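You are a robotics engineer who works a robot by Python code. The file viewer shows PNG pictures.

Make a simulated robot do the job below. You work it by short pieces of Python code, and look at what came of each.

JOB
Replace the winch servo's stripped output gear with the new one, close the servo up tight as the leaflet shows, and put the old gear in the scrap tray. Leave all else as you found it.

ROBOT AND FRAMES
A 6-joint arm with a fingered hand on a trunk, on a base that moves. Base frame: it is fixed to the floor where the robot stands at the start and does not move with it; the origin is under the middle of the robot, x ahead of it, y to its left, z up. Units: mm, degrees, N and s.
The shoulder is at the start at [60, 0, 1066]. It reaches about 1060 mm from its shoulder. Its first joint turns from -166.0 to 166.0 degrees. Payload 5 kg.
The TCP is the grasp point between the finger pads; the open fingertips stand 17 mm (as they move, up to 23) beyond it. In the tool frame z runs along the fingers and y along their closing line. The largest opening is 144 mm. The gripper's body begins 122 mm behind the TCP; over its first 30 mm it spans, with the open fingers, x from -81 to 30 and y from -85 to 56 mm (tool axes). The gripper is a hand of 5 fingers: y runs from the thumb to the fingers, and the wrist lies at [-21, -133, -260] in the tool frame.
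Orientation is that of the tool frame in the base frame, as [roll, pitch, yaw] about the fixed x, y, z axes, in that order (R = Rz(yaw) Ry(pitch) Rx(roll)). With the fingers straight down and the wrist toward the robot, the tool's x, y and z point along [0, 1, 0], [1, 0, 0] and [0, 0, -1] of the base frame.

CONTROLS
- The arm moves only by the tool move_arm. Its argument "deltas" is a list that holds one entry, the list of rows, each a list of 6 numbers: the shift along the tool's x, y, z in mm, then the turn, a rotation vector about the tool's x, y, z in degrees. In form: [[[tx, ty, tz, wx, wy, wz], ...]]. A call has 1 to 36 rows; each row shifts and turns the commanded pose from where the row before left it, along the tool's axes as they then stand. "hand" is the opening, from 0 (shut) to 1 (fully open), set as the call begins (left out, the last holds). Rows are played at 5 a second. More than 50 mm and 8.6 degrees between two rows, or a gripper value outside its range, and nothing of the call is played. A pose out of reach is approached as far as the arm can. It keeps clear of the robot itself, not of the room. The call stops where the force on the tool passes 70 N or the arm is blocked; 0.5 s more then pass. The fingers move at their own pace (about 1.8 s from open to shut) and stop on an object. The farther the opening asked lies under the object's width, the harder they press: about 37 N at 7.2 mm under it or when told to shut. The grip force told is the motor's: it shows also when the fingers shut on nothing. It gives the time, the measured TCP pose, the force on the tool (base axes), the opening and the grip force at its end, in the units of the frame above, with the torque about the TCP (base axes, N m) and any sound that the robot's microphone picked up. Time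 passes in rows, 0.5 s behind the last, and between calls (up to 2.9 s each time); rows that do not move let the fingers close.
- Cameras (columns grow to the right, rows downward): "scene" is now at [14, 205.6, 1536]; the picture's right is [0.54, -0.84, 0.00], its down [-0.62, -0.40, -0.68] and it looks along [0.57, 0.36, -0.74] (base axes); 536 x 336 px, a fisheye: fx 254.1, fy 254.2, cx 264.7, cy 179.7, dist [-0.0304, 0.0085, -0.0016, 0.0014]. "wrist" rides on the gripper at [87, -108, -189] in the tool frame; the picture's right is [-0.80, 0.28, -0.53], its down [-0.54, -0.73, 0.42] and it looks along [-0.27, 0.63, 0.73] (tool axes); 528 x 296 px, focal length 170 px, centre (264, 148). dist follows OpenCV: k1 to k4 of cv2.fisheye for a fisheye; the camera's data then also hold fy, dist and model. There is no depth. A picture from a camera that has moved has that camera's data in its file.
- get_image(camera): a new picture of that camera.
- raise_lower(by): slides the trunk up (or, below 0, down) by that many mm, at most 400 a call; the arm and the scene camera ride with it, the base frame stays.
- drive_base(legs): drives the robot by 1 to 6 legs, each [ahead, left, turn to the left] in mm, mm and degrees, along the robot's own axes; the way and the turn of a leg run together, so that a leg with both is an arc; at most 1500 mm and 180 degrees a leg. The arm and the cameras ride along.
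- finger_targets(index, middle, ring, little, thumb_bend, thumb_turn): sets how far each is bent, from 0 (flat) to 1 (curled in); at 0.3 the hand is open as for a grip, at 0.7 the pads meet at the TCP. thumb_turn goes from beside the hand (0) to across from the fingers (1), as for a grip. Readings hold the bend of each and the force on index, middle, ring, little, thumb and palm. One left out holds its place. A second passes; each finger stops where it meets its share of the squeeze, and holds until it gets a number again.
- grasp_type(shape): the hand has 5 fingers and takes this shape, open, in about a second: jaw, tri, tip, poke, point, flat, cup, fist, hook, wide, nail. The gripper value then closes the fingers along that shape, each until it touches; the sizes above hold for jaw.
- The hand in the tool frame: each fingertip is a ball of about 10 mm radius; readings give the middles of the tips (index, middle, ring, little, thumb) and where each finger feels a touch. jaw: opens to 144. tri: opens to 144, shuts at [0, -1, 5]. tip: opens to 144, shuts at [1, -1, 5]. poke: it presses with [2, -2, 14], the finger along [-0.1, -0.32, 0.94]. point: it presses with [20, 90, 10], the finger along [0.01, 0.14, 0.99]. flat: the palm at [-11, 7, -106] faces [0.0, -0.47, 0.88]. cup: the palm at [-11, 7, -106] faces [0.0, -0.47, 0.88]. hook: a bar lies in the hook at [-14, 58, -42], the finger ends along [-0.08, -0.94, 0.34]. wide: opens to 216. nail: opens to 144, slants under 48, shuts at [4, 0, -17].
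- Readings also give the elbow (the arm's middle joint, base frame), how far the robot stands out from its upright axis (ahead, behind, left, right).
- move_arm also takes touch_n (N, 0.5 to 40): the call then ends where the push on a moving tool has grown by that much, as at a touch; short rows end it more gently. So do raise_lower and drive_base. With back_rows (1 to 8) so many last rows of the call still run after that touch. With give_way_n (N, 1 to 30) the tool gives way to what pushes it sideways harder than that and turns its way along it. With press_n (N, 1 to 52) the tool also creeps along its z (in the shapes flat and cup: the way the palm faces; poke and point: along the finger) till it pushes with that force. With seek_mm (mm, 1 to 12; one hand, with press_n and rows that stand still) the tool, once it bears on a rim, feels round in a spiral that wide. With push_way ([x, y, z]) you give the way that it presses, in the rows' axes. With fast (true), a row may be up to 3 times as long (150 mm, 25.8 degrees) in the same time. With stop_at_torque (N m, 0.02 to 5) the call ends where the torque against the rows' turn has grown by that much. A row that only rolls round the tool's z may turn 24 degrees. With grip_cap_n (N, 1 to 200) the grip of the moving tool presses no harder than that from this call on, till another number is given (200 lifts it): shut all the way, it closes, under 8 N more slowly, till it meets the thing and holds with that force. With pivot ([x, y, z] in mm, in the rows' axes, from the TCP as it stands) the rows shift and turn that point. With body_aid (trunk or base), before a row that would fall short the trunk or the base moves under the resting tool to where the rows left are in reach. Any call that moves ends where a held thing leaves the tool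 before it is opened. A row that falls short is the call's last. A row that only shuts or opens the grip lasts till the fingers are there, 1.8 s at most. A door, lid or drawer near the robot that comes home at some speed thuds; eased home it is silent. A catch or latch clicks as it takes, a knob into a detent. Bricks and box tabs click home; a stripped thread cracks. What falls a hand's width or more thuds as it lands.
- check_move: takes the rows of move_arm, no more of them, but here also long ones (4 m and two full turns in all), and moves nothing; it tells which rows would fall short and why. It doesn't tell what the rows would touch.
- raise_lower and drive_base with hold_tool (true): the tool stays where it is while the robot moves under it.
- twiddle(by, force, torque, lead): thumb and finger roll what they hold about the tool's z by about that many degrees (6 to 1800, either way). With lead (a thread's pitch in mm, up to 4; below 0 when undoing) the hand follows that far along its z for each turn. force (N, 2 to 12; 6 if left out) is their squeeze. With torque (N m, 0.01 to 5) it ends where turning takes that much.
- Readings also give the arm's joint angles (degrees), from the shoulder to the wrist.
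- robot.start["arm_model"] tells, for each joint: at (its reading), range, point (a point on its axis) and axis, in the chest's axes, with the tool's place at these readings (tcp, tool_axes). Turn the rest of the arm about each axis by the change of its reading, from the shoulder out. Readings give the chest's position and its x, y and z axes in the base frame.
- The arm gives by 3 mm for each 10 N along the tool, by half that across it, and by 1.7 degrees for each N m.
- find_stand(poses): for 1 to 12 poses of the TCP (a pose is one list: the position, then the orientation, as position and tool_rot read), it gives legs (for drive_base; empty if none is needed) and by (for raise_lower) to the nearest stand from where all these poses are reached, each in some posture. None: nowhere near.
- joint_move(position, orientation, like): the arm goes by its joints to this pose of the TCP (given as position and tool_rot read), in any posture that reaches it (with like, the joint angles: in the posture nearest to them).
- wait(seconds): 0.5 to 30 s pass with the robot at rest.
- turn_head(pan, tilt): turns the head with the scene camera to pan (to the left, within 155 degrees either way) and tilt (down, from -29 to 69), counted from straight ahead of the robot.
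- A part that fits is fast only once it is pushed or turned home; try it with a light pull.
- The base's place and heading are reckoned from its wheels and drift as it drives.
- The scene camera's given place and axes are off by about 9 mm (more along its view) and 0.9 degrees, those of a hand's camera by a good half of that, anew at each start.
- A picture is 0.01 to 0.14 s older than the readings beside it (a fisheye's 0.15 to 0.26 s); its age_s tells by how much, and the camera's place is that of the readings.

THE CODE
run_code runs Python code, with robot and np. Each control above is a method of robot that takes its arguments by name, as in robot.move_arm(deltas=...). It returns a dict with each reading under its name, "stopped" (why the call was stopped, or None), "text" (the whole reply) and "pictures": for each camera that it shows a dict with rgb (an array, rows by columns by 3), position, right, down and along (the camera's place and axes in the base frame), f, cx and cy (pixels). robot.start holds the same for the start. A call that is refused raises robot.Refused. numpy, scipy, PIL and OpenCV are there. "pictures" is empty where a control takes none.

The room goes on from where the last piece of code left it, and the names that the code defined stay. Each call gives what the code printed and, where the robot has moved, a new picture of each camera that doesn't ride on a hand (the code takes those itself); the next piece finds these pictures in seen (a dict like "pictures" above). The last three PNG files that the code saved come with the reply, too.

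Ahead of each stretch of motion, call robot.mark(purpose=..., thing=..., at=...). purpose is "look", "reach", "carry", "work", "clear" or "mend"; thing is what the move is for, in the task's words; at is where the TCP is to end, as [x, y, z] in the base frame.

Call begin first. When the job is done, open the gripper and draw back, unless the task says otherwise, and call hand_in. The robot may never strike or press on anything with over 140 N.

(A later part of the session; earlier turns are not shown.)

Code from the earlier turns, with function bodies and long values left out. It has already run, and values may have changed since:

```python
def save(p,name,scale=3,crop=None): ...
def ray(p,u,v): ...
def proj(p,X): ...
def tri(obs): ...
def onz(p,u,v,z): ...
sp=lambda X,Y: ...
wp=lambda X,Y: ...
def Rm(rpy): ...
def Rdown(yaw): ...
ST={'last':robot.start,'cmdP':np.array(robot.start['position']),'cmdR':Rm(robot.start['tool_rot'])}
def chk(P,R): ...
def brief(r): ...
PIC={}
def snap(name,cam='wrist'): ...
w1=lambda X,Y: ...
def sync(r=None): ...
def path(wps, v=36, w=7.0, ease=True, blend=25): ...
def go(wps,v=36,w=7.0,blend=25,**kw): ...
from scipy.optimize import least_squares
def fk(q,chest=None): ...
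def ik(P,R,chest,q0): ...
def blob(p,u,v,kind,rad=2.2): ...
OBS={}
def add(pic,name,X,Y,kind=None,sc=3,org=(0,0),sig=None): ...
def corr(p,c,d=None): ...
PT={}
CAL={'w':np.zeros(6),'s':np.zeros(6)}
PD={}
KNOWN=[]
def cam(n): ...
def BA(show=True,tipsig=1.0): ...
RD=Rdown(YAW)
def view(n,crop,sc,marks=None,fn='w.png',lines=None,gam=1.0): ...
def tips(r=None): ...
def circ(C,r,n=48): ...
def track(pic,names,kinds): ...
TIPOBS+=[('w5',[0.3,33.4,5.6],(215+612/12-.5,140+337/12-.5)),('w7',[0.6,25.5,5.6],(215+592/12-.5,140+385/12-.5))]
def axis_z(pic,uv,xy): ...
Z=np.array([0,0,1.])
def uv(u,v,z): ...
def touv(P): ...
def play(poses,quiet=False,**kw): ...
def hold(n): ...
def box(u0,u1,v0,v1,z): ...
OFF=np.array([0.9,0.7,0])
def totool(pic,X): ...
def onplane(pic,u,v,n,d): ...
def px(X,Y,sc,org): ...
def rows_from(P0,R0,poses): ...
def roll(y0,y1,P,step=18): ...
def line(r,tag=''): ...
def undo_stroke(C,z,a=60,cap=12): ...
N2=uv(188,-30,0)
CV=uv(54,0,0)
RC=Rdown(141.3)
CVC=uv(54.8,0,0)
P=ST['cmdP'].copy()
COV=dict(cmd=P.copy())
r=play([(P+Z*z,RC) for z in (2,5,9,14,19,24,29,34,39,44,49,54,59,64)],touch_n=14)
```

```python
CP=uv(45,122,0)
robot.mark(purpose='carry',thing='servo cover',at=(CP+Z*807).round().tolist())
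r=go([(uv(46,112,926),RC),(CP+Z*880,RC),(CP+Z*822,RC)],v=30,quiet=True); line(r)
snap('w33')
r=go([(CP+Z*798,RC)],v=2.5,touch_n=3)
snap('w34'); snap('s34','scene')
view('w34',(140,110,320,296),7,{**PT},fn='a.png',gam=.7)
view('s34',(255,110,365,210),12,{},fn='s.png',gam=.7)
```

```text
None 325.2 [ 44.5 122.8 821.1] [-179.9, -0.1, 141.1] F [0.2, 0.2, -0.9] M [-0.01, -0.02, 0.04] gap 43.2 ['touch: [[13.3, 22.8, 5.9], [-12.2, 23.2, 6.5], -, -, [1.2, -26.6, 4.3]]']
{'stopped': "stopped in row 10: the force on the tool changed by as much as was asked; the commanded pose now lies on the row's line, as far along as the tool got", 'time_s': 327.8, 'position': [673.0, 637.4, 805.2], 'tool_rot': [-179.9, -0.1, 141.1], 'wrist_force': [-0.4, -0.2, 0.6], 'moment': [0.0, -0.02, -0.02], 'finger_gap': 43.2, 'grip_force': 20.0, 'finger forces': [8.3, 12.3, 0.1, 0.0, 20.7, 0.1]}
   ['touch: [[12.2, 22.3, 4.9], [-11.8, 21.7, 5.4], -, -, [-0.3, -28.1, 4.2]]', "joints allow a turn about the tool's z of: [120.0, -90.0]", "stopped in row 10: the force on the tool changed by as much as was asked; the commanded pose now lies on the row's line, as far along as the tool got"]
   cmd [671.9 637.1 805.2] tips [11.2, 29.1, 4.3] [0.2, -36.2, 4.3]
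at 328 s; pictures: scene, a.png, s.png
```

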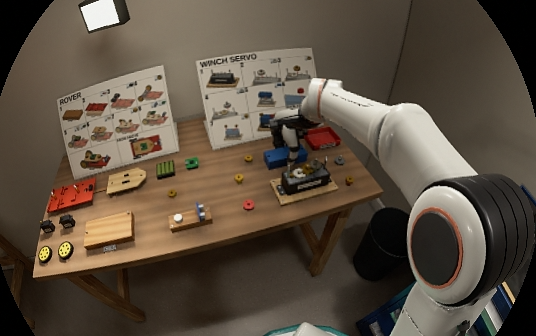

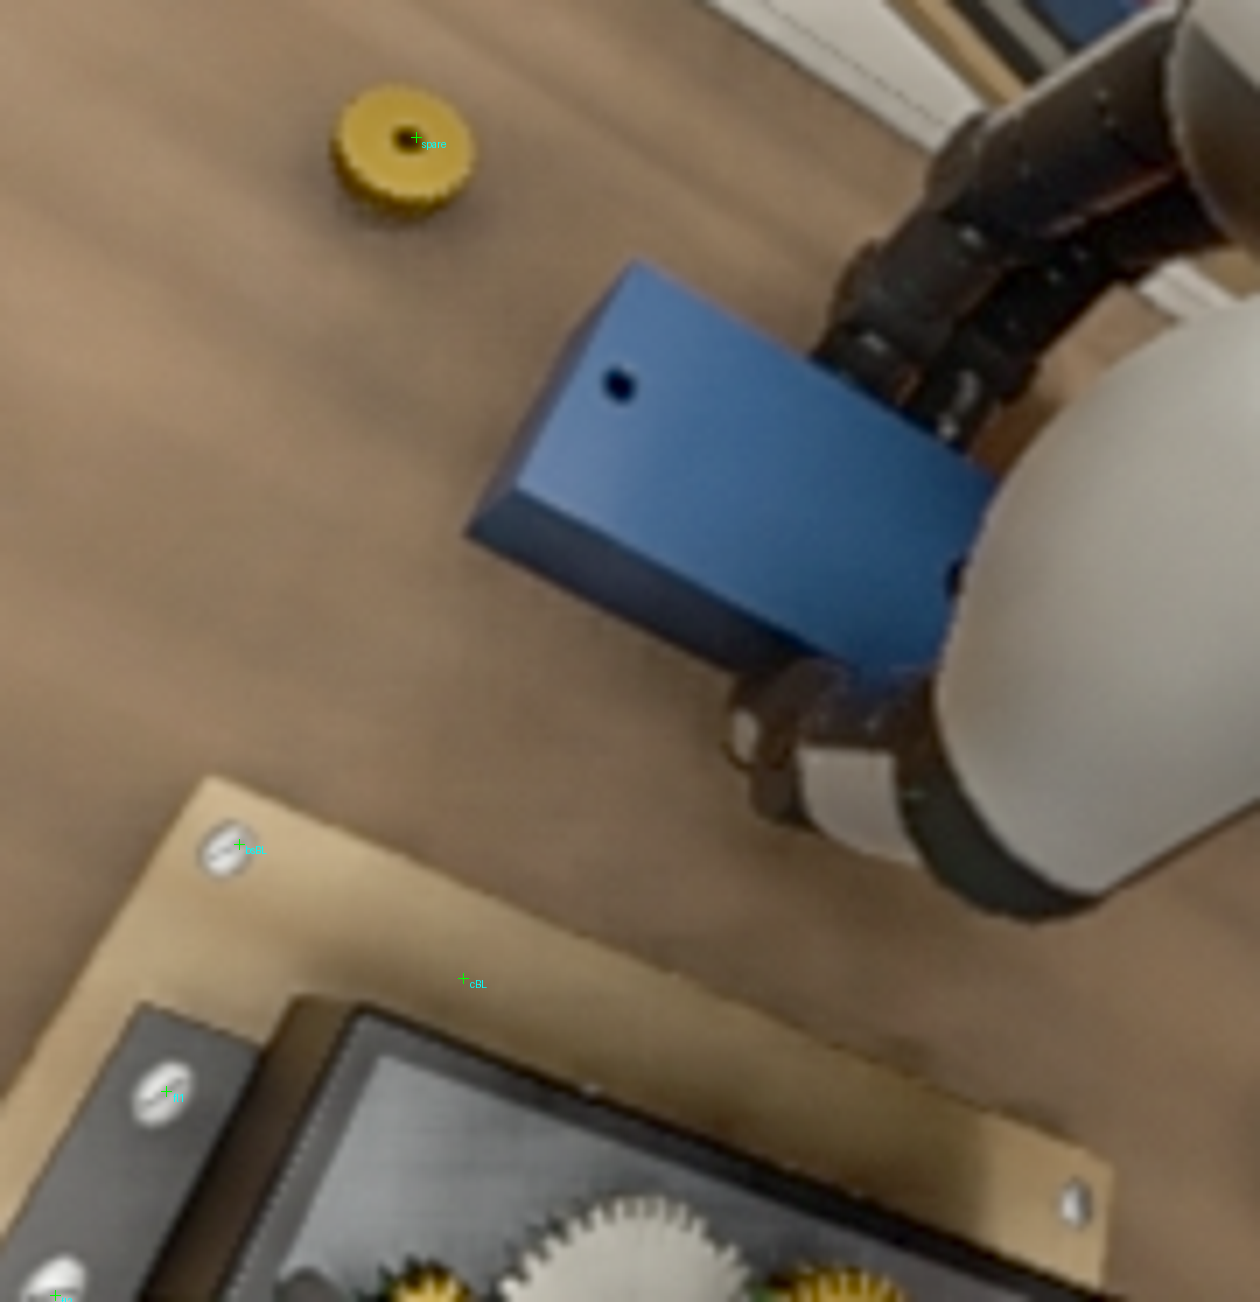

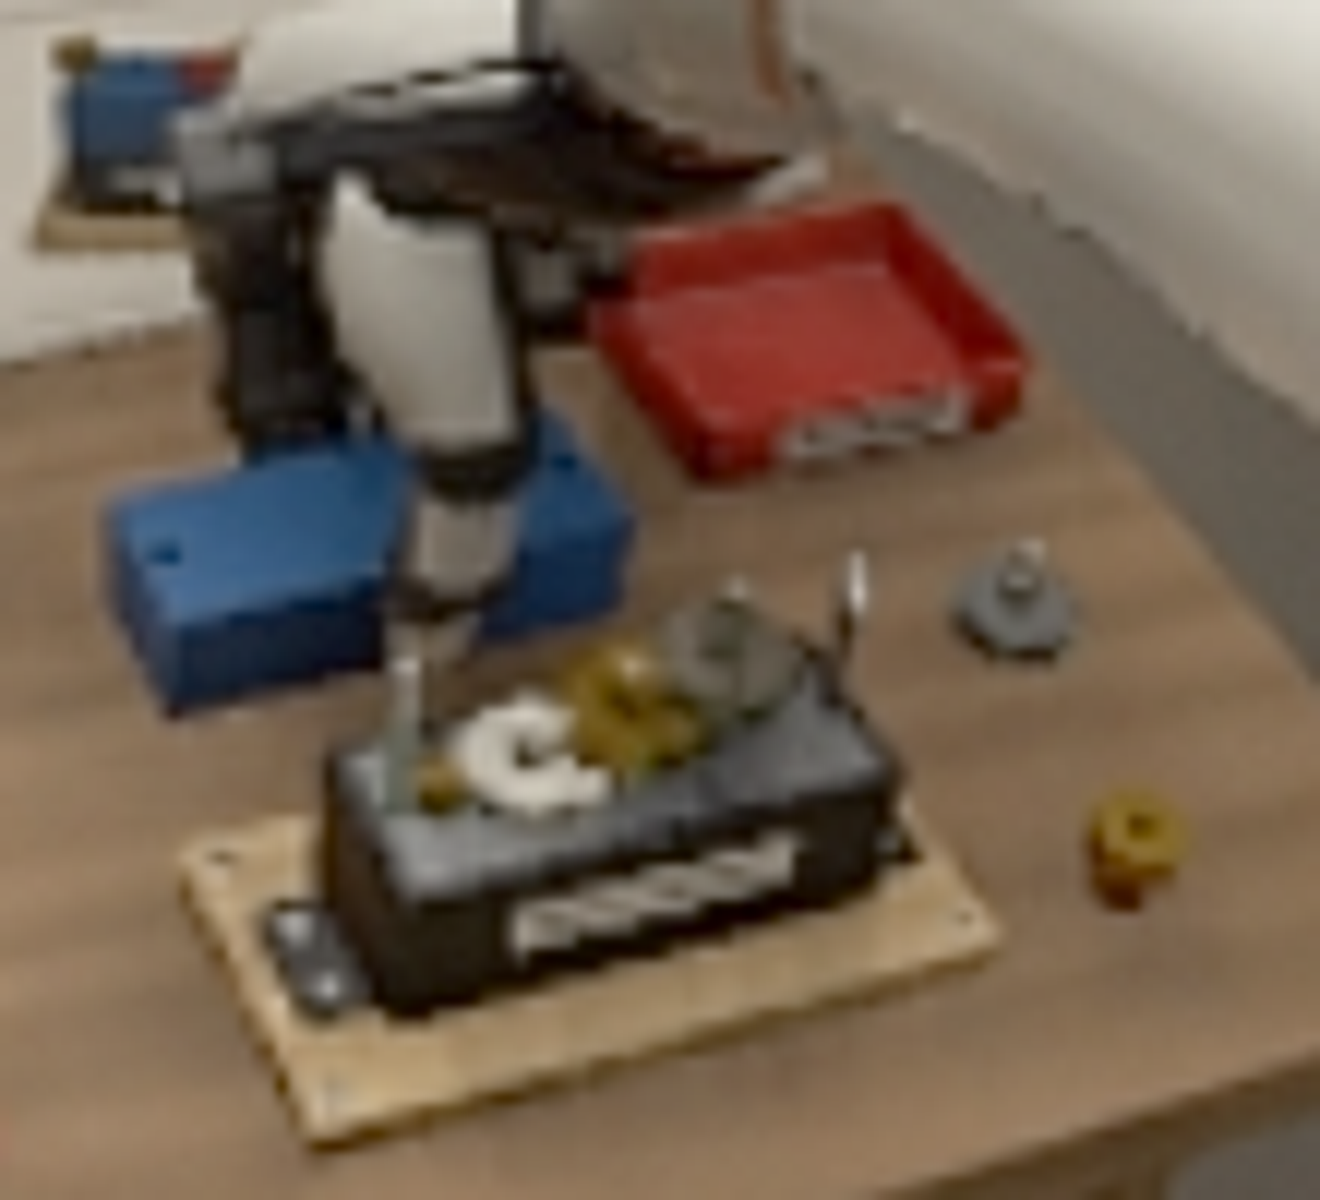

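```python
COV['park']=ST['cmdP'].copy()
robot.mark(purpose='clear',thing='servo cover',at=(CP+Z*860).round().tolist())
r=play(hold(2)+path([(CP+Z*860,RC),(uv(55,100,930),RC)],v=28),hand=0.48,quiet=True); line(r)
snap('w35')
G=uv(78.3,0,0)
robot.mark(purpose='reach',thing='old output gear',at=(G+Z*880).round().tolist())
r=robot.grasp_type(shape='tip'); ST['last']=r
r=go([(uv(76,10,930),RD),(G+Z*912,RD)],v=25,hand=0.3,quiet=True); line(r)
snap('w36'); snap('s36','scene')
view('w35',(130,150,320,296),8,{},fn='a.png',gam=.7)
view('w36',(165,135,305,245),11,{**PT,**tips()},fn='b.png',gam=.7)
```

```text
None 331.0 [ 55.   99.4 930.5] [179.8, 0.0, 140.9] F [0.8, 0.3, -0.1] M [-0.01, 0.03, -0.03] gap 68.5 []
 None 333.8 [ 77.4  -1.5 911.6] [179.8, -0.1, 141.3] F [0.2, 0.2, -0.2] M [0.0, 0.04, 0.04] gap 44.8 []
at 334 s; pictures: scene, a.png, b.png
```

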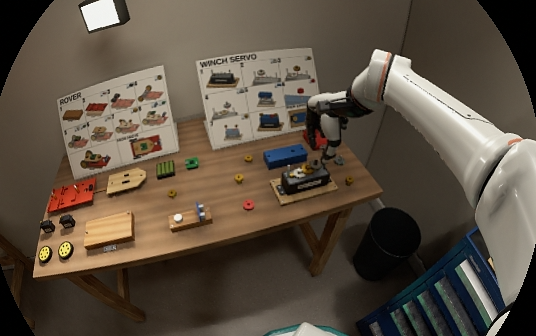

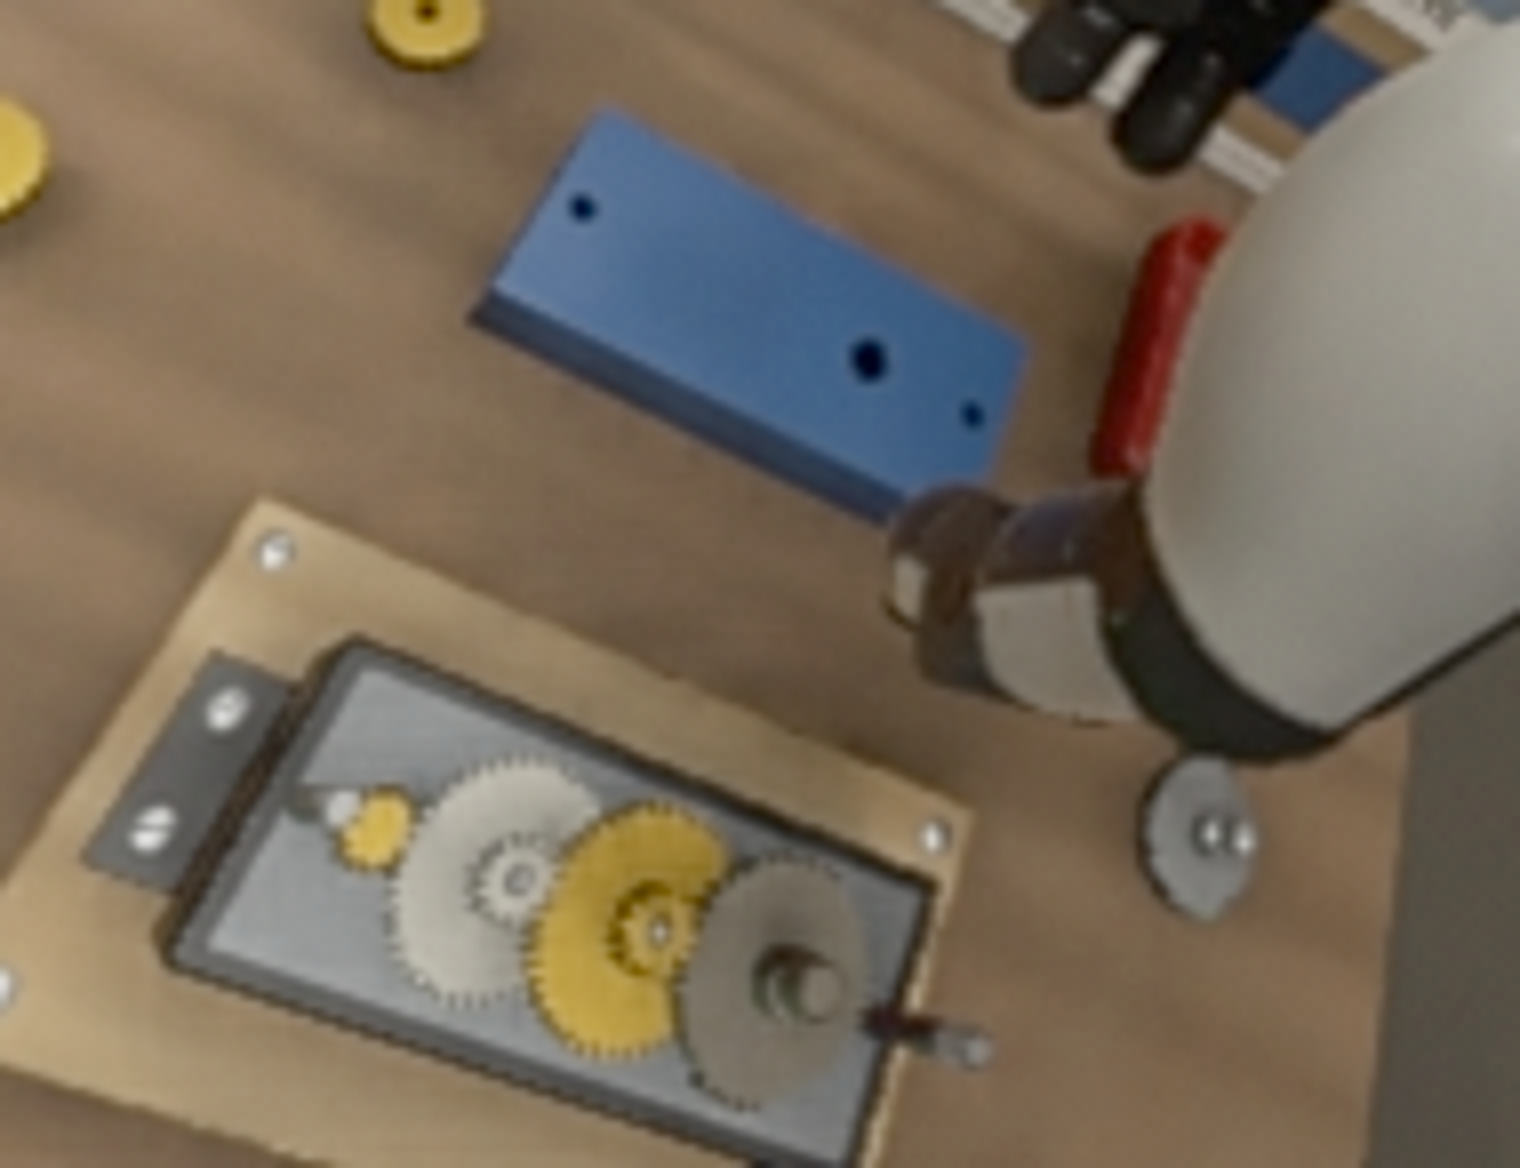

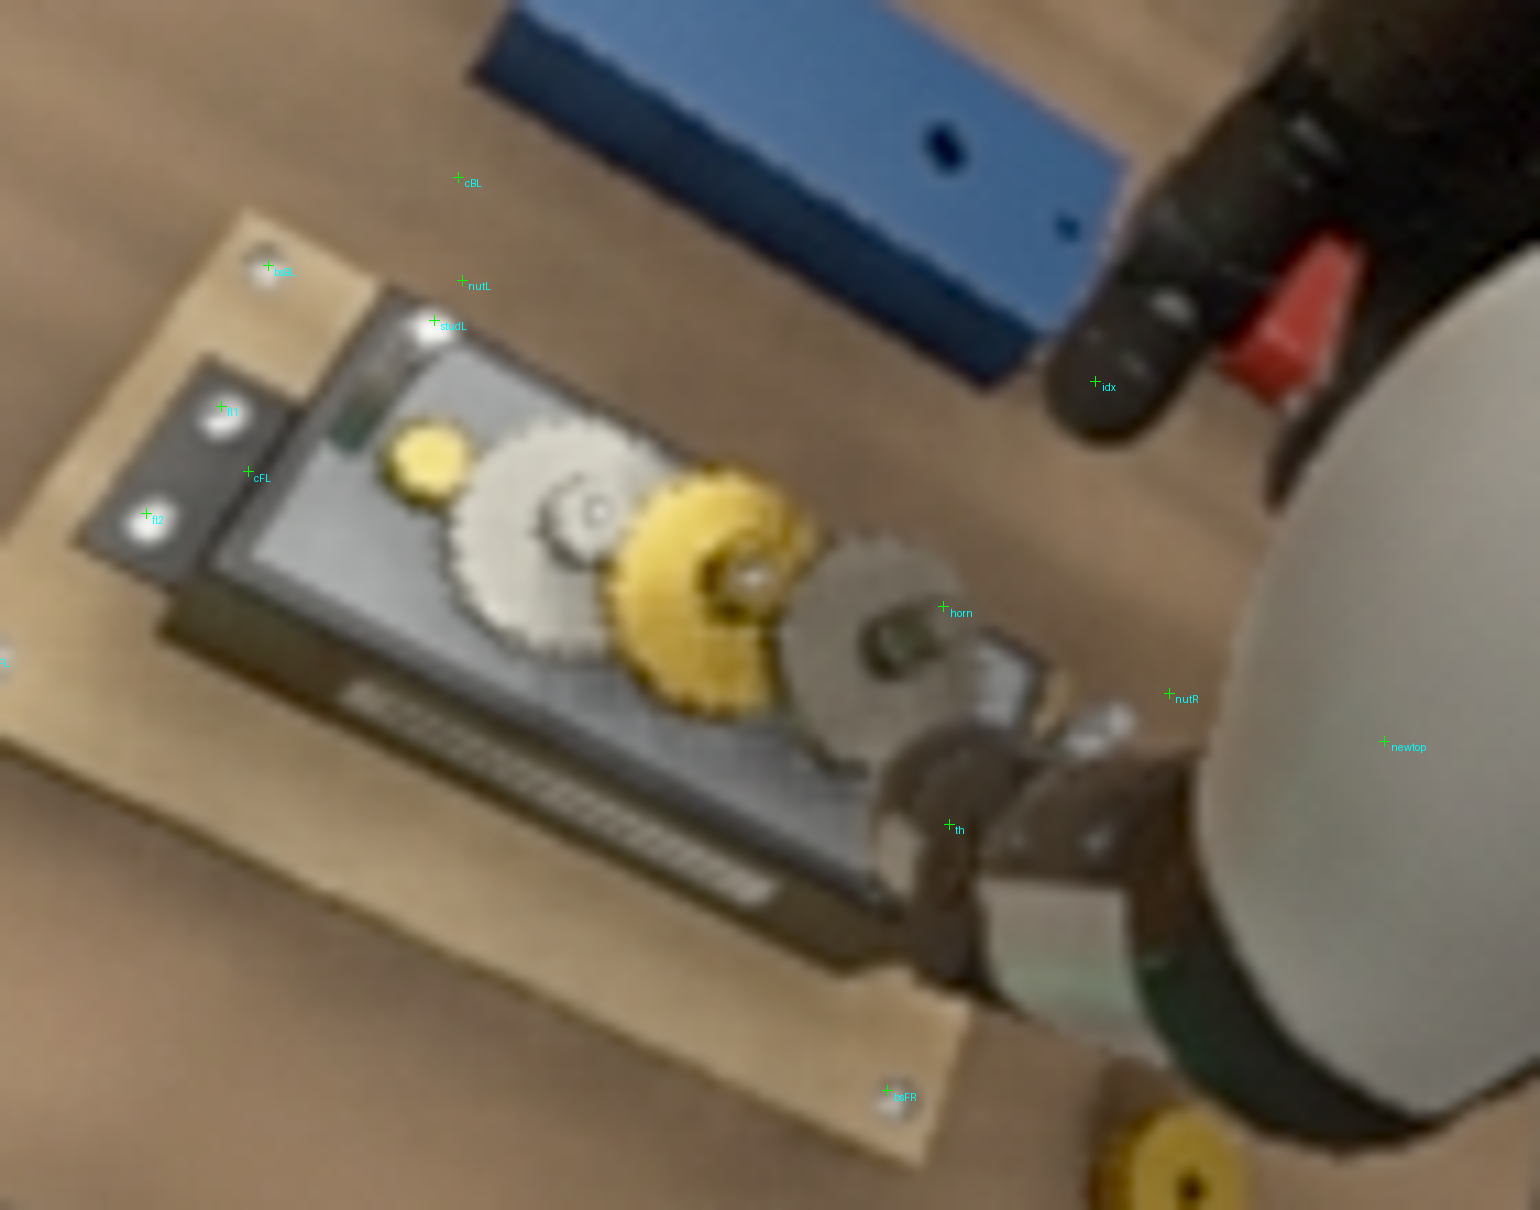

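```python
import inspect
def BA(show=True,tipsig=1.5,only=None):
    pics=sorted({k[0] for k in OBS}); names=sorted({k[1] for k in OBS if sum(1 for j in OBS if j[1]==k[1])>1})
    for n in names:
        if n not in PT: PT[n]=tri([(cam(k[0]),*OBS[k][:2]) for k in OBS if k[1]==n])[0]
    x0=np.r_[CAL['w'],CAL['s'],np.zeros(3),np.zeros(6*len(pics)),np.concatenate([PT[n] for n in names])]
    idx={p:[n for n in names if (p,n) in OBS] for p in pics}; ob={p:np.array([OBS[(p,n)] for n in idx[p]]) for p in pics}
    sg=np.array([[.7,.7,.7,.1,.1,.1] if p[0]=='w' else [.4,.4,.4,.06,.06,.06] for p in pics])
    def unp(x):
        c={'w':x[:6],'s':x[6:12]}; dr=x[12:15]; pd={}
        for i,p in enumerate(pics):
            d=x[15+6*i:21+6*i].copy()
            if p[0]=='w': d[:3]+=np.cross(np.radians(d[3:]),PIC[p]['position']-np.array(PIC[p]['tcp']))
            if p in('w0','s0'):
                d[:3]+=np.r_[dr[:2],0]+np.cross([0,0,np.radians(dr[2])],PIC[p]['position']); d[5]+=dr[2]
            pd[p]=d
        return c,dr,pd,dict(zip(names,x[15+6*len(pics):].reshape(-1,3)))
    def f(x):
        c,dr,pd,P=unp(x); res=[c['w']/[3.5,3.5,3.5,.35,.35,.35],c['s']/[6,6,9,.6,.6,.6],dr/[5,5,.4],(x[15:15+6*len(pics)].reshape(-1,6)/sg).ravel()]
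        for p in pics:
            if idx[p]: res.append(((proj(corr(PIC[p],c[p[0]],pd[p]),[P[n] for n in idx[p]])-ob[p][:,:2])/ob[p][:,2:]).ravel())
        for p,t,uv_ in TIPOBS:
            res.append((proj(corr(PIC[p],c[p[0]]),np.array(PIC[p]['tcp'])+Rm(PIC[p]['rot'])@t)[0]-uv_)/tipsig)
        for n,ax,val,s_ in KNOWN: res.append([(P[n]@np.array(ax)-val)/s_])
        return np.concatenate(res)
    o=least_squares(f,x0,loss='soft_l1',f_scale=1.5,max_nfev=25); c,dr,pd,P=unp(o.x); CAL.update(c); PD.update(pd); PT.update(P)
    C=np.linalg.inv(o.jac.T@o.jac); sd=np.sqrt(np.diag(C))
    if show:
        print('cost',round(o.cost,1),'n',len(o.fun),'w',c['w'].round(2),sd[:6].round(2),'s',c['s'].round(2))
        for i,n in enumerate(names):
            if only is None or n in only: print(n,touv(P[n]),sd[15+6*len(pics)+3*i:][:3].round(1))
        for (p,n),v in OBS.items():
            if n in P:
                e=proj(cam(p),P[n])[0]-v[:2]
                if np.hypot(*e)>.8: print('  res',p,n,e.round(1))
np.set_printoptions(suppress=True)
def addm(pic,sc,org,L):
    for t in L: add(pic,t[0],t[1],t[2],t[3] if len(t)>3 else None,sc,org)
addm('w35',8,(130,150),[('bsBL',274,552),('fl1',226,709),('fl2',151,829),('bsBR',933,836,'b'),('studL',342,806),('studR',974,1047),('horn',822,987),('pinB',661,932,'b'),('pinW',521,880),('newtop',1243,838),('hL',582,207,'d'),('hS',868,359,'d'),('hR',972,414,'d'),('spare',427,10,'d')])
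addm('w36',11,(165,135),[('bsBL',265,268),('fl1',221,416),('fl2',148,521),('bsFR',893,1102),('studL',432,327),('studR',1118,720),('pinB',752,577,'b'),('pinW',598,512),('hS',945,147,'d'),('hR',1068,228,'d'),('nut2',1191,1188,'d')])
addm('w29',9,(195,100),[('horn',152,55),('studR',354,194),('bsBR',357,400),('fl3',269,474),('fl4',219,564),('bsFR',180,724),('nut2',491,831,'d')])
addm('w28',9,(195,100),[('studR',477,33),('bsBR',438,316),('fl3',349,387),('fl4',299,481),('bsFR',256,657),('nut2',599,780,'d')])
addm('w26',11,(195,130),[('horn',562,477),('studR',581,686),('bsBR',548,937),('fl3',419,905),('fl4',306,917),('bsFR',137,989),('bsFL',121,105),('studL',490,37),('spare',870,65)])
addm('w26',3,(0,0),[('nut1',746,343,'d'),('hornT',641,328,'d'),('newtop',792,769),('sc1',651,227),('disc',636,150),('chip',820,281)])
addm('w30',8,(160,110),[('bsBL',305,468),('fl1',281,573),('fl2',231,651),('bsFL',123,750),('studL',442,533),('horn',789,728),('spare',398,70,'d'),('nut1',65,130,'d'),('nut2',948,1112,'d')])
addm('w31',8,(160,110),[('bsBL',378,363),('fl1',354,481),('fl2',301,568),('bsFL',175,682),('studL',576,403),('nut2',1125,1103,'d')])
addm('w32',8,(160,110),[('bsBL',305,467),('fl1',281,573),('fl2',233,651),('bsFL',122,752),('bsFR',744,1040),('spare',393,70,'d'),('nut1',61,132,'d'),('nut2',948,1101,'d')])
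addm('w23',11,(185,130),[('horn',513,585),('nutR',742,669,'d'),('bsFR',500,1088)])
addm('w22',9,(195,100),[('nut1',634,434,'d'),('hornT',446,866)])
addm('w34',7,(140,110),[('hL',619,385,'d'),('spare',408,139,'d'),('bsBL',227,849),('fl1',163,1093),('bsBR',1075,1203)])
addm('s23',10,(225,125),[('nut1',138,518,'d'),('hornT',236,790,'d'),('spare',234,324,'d'),('fl1',543,620,'b'),('fl2',570,672,'b'),('studL',636,407)])
addm('s34',12,(255,110),[('hL',166,551,'d'),('hR',563,462,'d'),('nut2',1139,827,'d'),('newtop',1031,550),('horn',738,590),('studR',857,560),('studL',406,660),('fl1',292,926,'b'),('fl2',325,988,'b'),('bsFR',966,920),('pinB',629,664)])
del OBS[('w9','studL')]
BA()
```

```text
cost 88.3 n 653 w [ 3.18 -3.03 -3.7  -0.23  0.2   0.25] [1.06 0.98 1.49 0.11 0.11 0.11] s [ 3.9  -0.16  5.11  0.82  0.67 -0.08]
big [-310.7   82.5  794.3] [0.8 1.  2.1]
bsBL [-25.4  37.2 789.2] [0.6 0.5 2. ]
bsBR [134.2  37.9 790.8] [0.8 0.6 2. ]
bsFL [-24.7 -37.4 789.9] [0.5 0.5 2. ]
bsFR [134.7 -35.8 790. ] [0.7 0.6 2.1]
cBL [ -7.5  26.8 866.8] [1.6 1.2 3.3]
cFL [ -7.8 -23.8 867.6] [0.7 1.3 2.7]
chip [-238.9  192.1  792.5] [1.2 1.5 2.5]
disc [-298.2  -22.4  811.6] [0.8 1.  2.1]
fl1 [-17.3  10.  794.6] [0.6 0.5 1.9]
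fl2 [-17.1 -10.4 794.9] [0.6 0.5 2. ]
fl3 [126.7  12.8 792.4] [1.8 1.8 4.1]
fl4 [126.9  -8.4 793.3] [1.6 1.6 4.2]
hL [ -9.9 121.6 810.8] [1.2 0.9 2.9]
hR [ 97.1 120.4 817.4] [2.  0.9 3.2]
hS [ 67.8 121.5 813.9] [1.9 1.  3.5]
horn [ 78.1   0.9 880.5] [0.6 0.6 1.9]
hornT [-113.   -16.6  789.4] [0.8 0.8 2.1]
leafBL [-163.1  236.5  787.3] [2.3 2.3 3.6]
newtop [210.3  62.6 804.2] [1.4 0.9 2.5]
nut1 [-114.9   74.7  803.4] [0.7 0.7 2. ]
nut2 [187.6 -31.5 803.8] [1.1 0.6 2.3]
nutL [ -0.2  -0.1 893.2] [1.  0.6 2.1]
nutR [108.7   0.6 893.3] [0.8 0.6 2. ]
pinB [ 56.    0.4 862.5] [0.8 0.6 2.3]
pinW [ 33.4   0.5 855.2] [0.9 0.7 3.1]
sc1 [-221.1   -8.8  800.2] [0.7 0.7 2. ]
sc2 [-317.5  -34.7  799.5] [0.8 0.9 2. ]
spare [-65.  152.4 795.8] [0.7 0.7 2. ]
studL [ -0.4   0.3 879.3] [0.6 0.6 2. ]
studR [108.4   1.1 879.6] [0.7 0.6 1.9]
  res s3 newtop [ 0.2 -0.8]
  res s4 nutL [0.9 0.1]
  res w7 big [ 0.9 -0.4]
  res w26 bsFL [-0.5  0.7]
  res w26 studL [ 1.2 -1. ]
  res s34 hR [3.1 0.2]
  res s34 bsFR [-0.8  0.3]
  res s34 pinB [0.8 0.4]
at 334 s; pictures: none, as the robot has not moved
```

```python
del OBS[('s34','hR')]
GX=uv(78.1,0.8,0); NG=uv(210.3,62.6,0)
L=[circ(GX+Z*860,19.5),circ(GX+Z*880.5,4),circ(GX+Z*860,6),circ(NG+Z*784,19.5),circ(NG+Z*804.5,4),circ(NG+Z*784,6)]
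view('w35',(200,235,300,296),15,{},fn='a.png',gam=.7,lines=L)
view('w26',(235,235,290,280),22,{},fn='b.png',gam=.7,lines=L)
view('w36',(222,170,277,215),22,{},fn='c.png',gam=.7,lines=L)
```

```text
at 334 s; pictures: a.png, b.png, c.png
```

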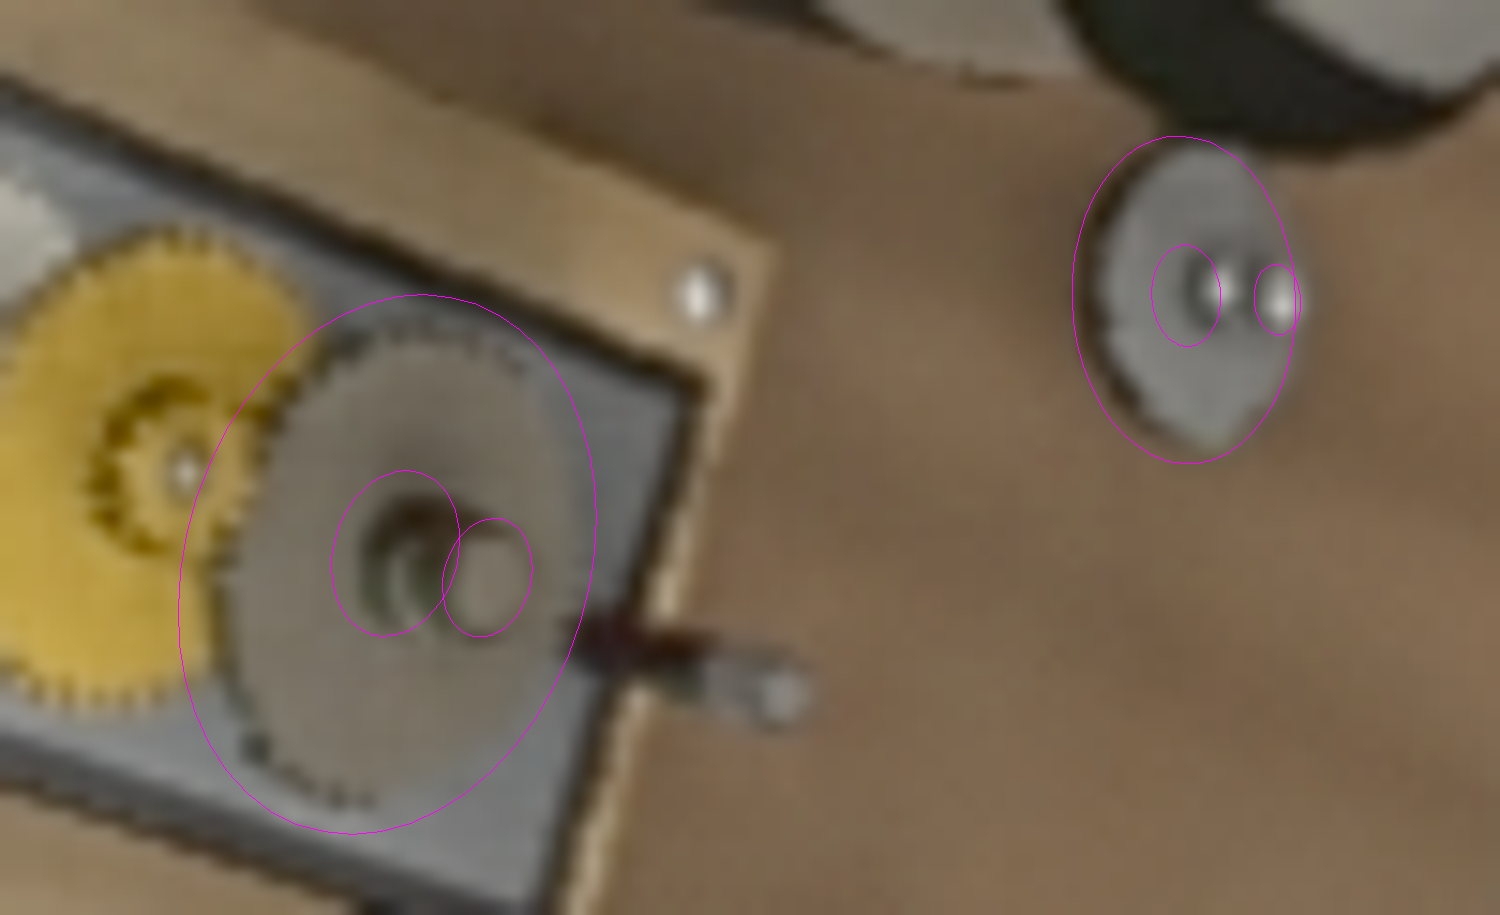

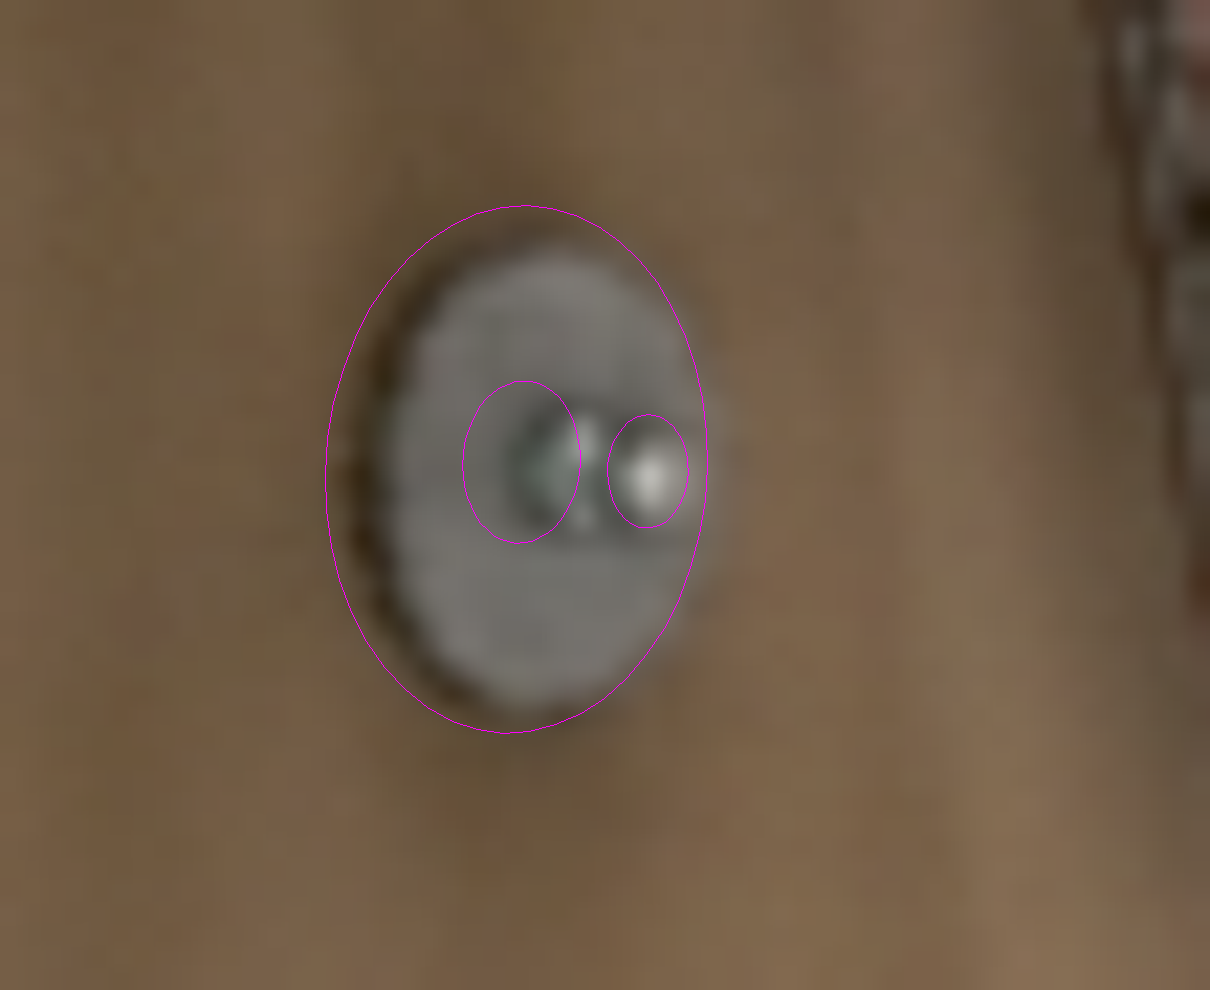

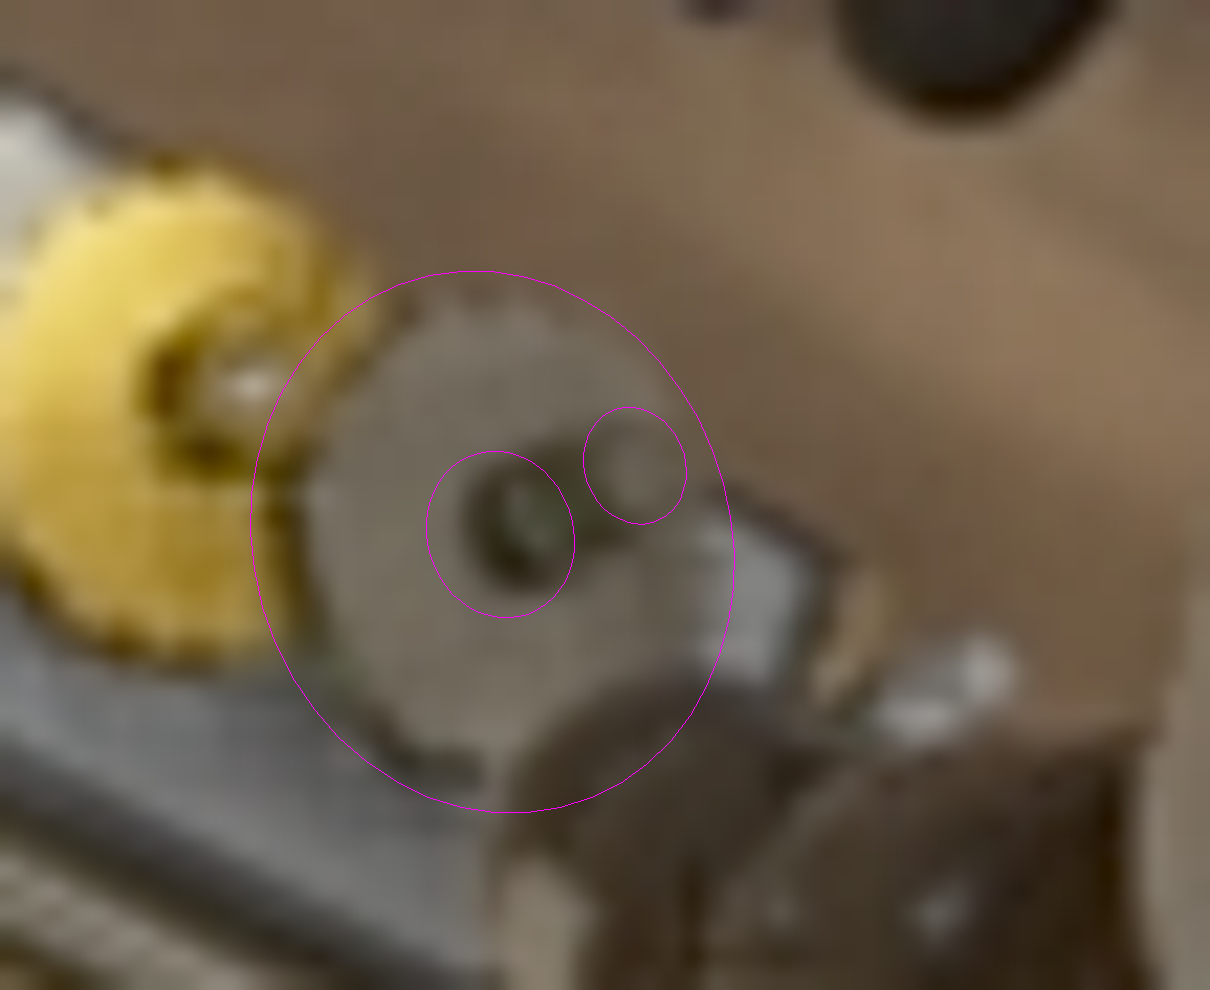

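```python
GC=uv(78.8,0.4,0)
r=go([(GC+Z*880.5,RD)],v=12,hand=0.15,touch_n=4,quiet=True); line(r); print(r['fingertips'])
snap('w37')
view('w37',(225,155,285,215),18,{**tips()},fn='a.png',gam=.7,lines=[circ(GX+Z*862.5,17.2),circ(GX+Z*881,3.5)])
if not r['stopped']:
    r=play(hold(2),hand=0,grip_cap_n=10); print(r['fingertips'])
    snap('w38')
    view('w38',(225,155,285,215),18,{**tips()},fn='b.png',gam=.7,lines=[circ(GX+Z*862.5,17.2),circ(GX+Z*881,3.5)])
```

```text
None 335.5 [ 79.6  -0.8 878.9] [179.9, -0.1, 141.3] F [-0.1, -0.1, -0.2] M [0.0, -0.01, 0.03] gap 18.6 []
[[1.5, 20.8, 5.6], [-12.4, -5.3, -67.0], [-34.3, -10.1, -78.4], [-52.4, -10.9, -88.8], [0.2, -21.8, 5.2]]
{'stopped': None, 'time_s': 337.0, 'position': [620.4, 520.3, 880.1], 'tool_rot': [179.7, -0.1, 141.3], 'wrist_force': [1.2, 2.0, 0.7], 'moment': [0.06, 0.0, 0.01], 'finger_gap': 3.2, 'grip_force': 10.3, 'finger forces': [10.5, 0.1, 0.0, 0.0, 8.1, 0.1]}
   ['mean force: [0.75, 1.05, 0.34]', 'touch: [[2.3, 14.0, 16.1], -, -, -, [1.8, -10.8, 11.5]]', "joints allow a turn about the tool's z of: [150.0, -100.0]"]
   cmd [621.7 521.3 880.5] tips [0.9, 13.5, 7.6] [-0.7, -13.2, 4.7]
[[0.9, 13.5, 7.6], [-11.8, -6.2, -75.9], [-35.1, -8.4, -86.5], [-50.9, -9.8, -95.2], [-0.7, -13.2, 4.7]]
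at 337 s; pictures: scene, a.png, b.png
```

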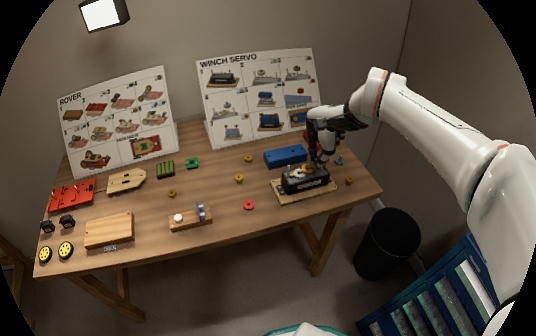

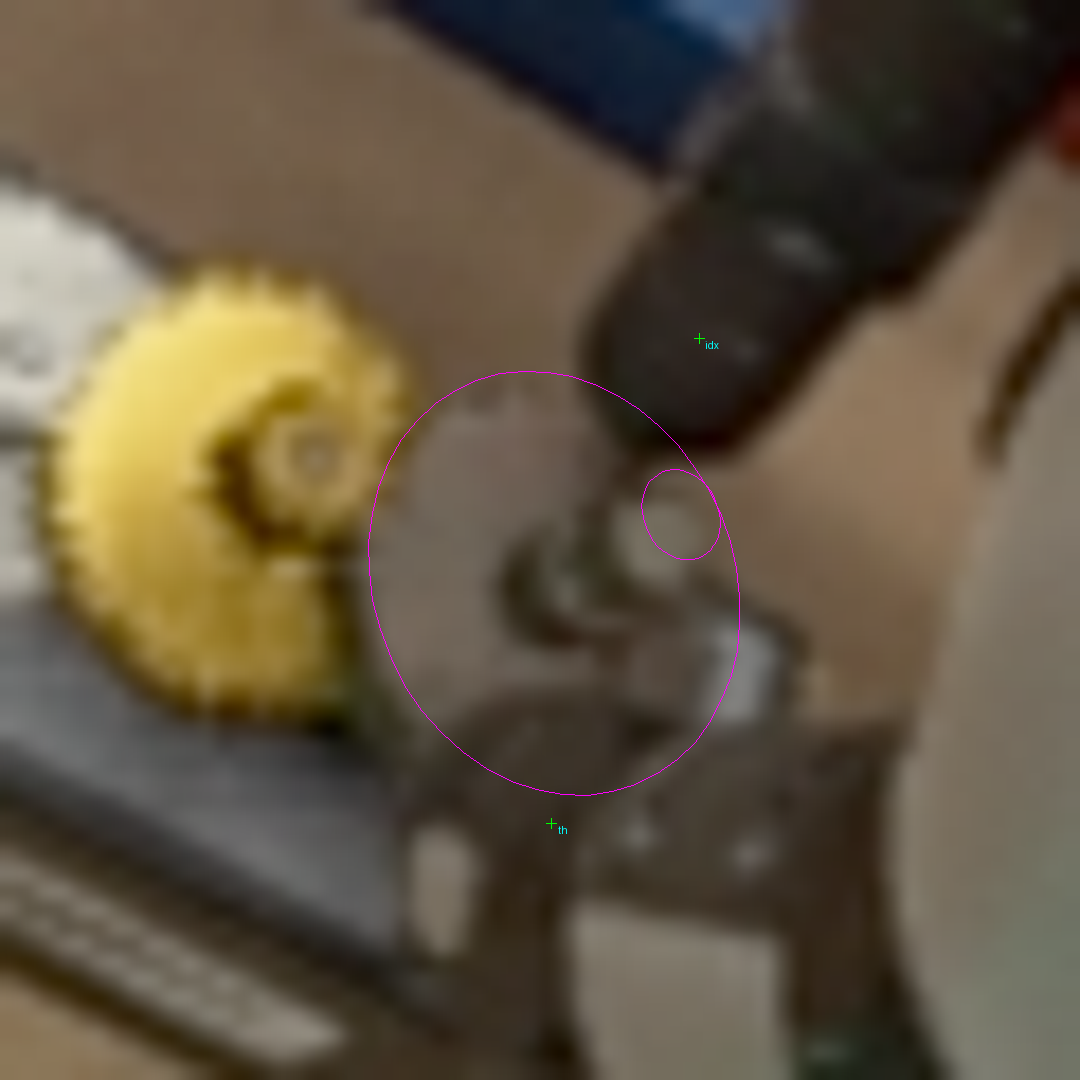

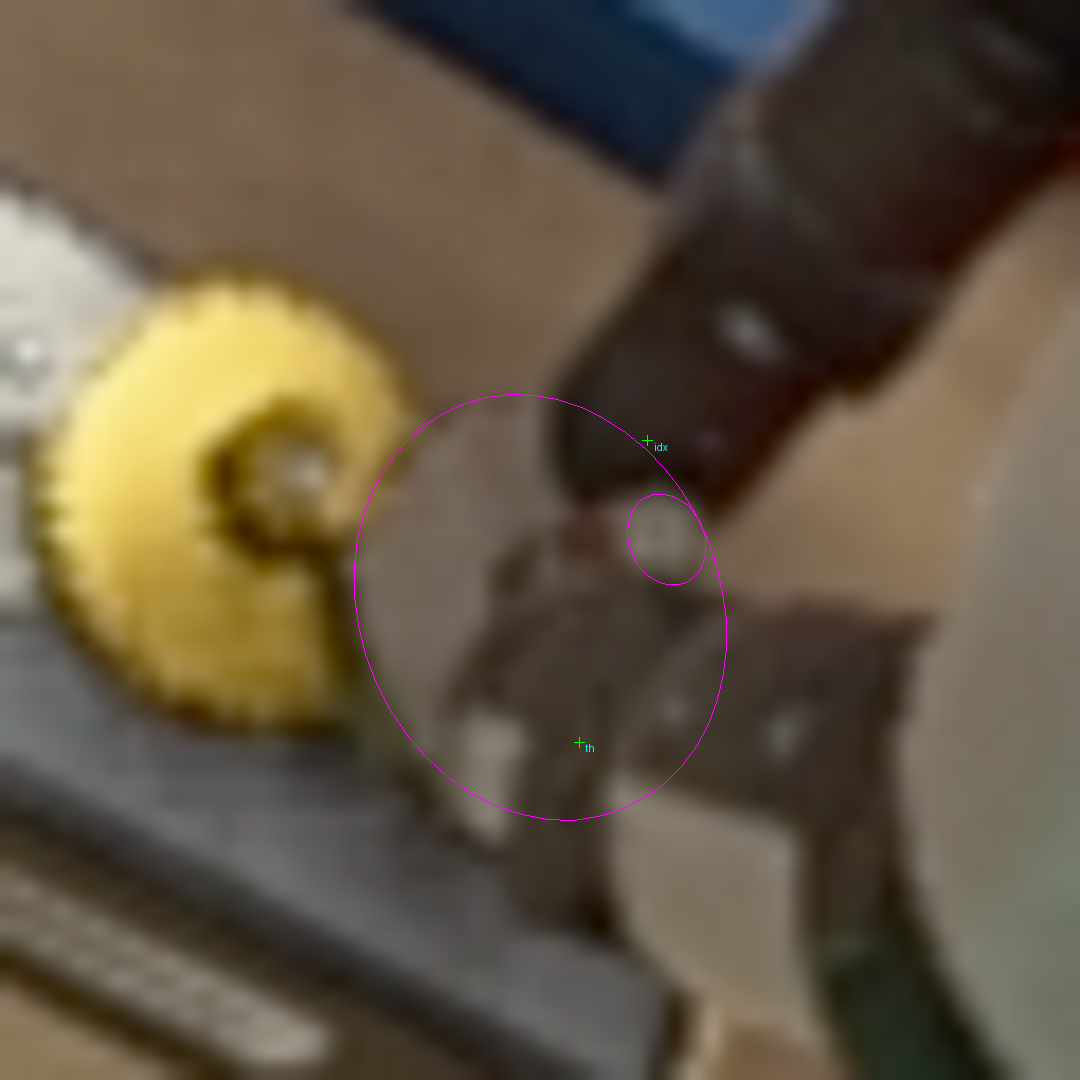

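```python
robot.mark(purpose='carry',thing='old output gear',at=(G+Z*920).round().tolist())
P=ST['cmdP'].copy()
r=play([(P+Z*z,RD) for z in (1.5,3.5,6,9,12,16,21,27,34,40)],touch_n=8); print(r['fingertips'])
snap('w39'); snap('s39','scene')
view('w39',(205,155,285,225),16,{**tips()},fn='b.png',gam=.7)
view('s39',(275,125,355,200),14,{**tips()},fn='s.png',gam=.7)
```

```text
{'stopped': None, 'time_s': 339.5, 'position': [620.6, 522.2, 920.9], 'tool_rot': [179.8, -0.1, 141.3], 'wrist_force': [-0.6, 0.2, -0.2], 'moment': [0.01, -0.04, 0.02], 'finger_gap': 2.9, 'grip_force': 10.2, 'finger forces': [9.5, 0.1, 0.0, 0.0, 9.4, 0.0]}
   ['touch: [[1.5, 13.4, 16.7], -, -, -, [2.8, -10.6, 12.2]]', "joints allow a turn about the tool's z of: [140.0, -90.0]"]
   cmd [621.7 521.3 920.5] tips [0.9, 13.5, 7.6] [-0.7, -13.2, 4.7]
[[0.9, 13.5, 7.6], [-12.2, -2.8, -83.8], [-35.7, -7.0, -92.5], [-50.9, -7.1, -99.8], [-0.7, -13.2, 4.7]]
at 340 s; pictures: scene, b.png, s.png
```

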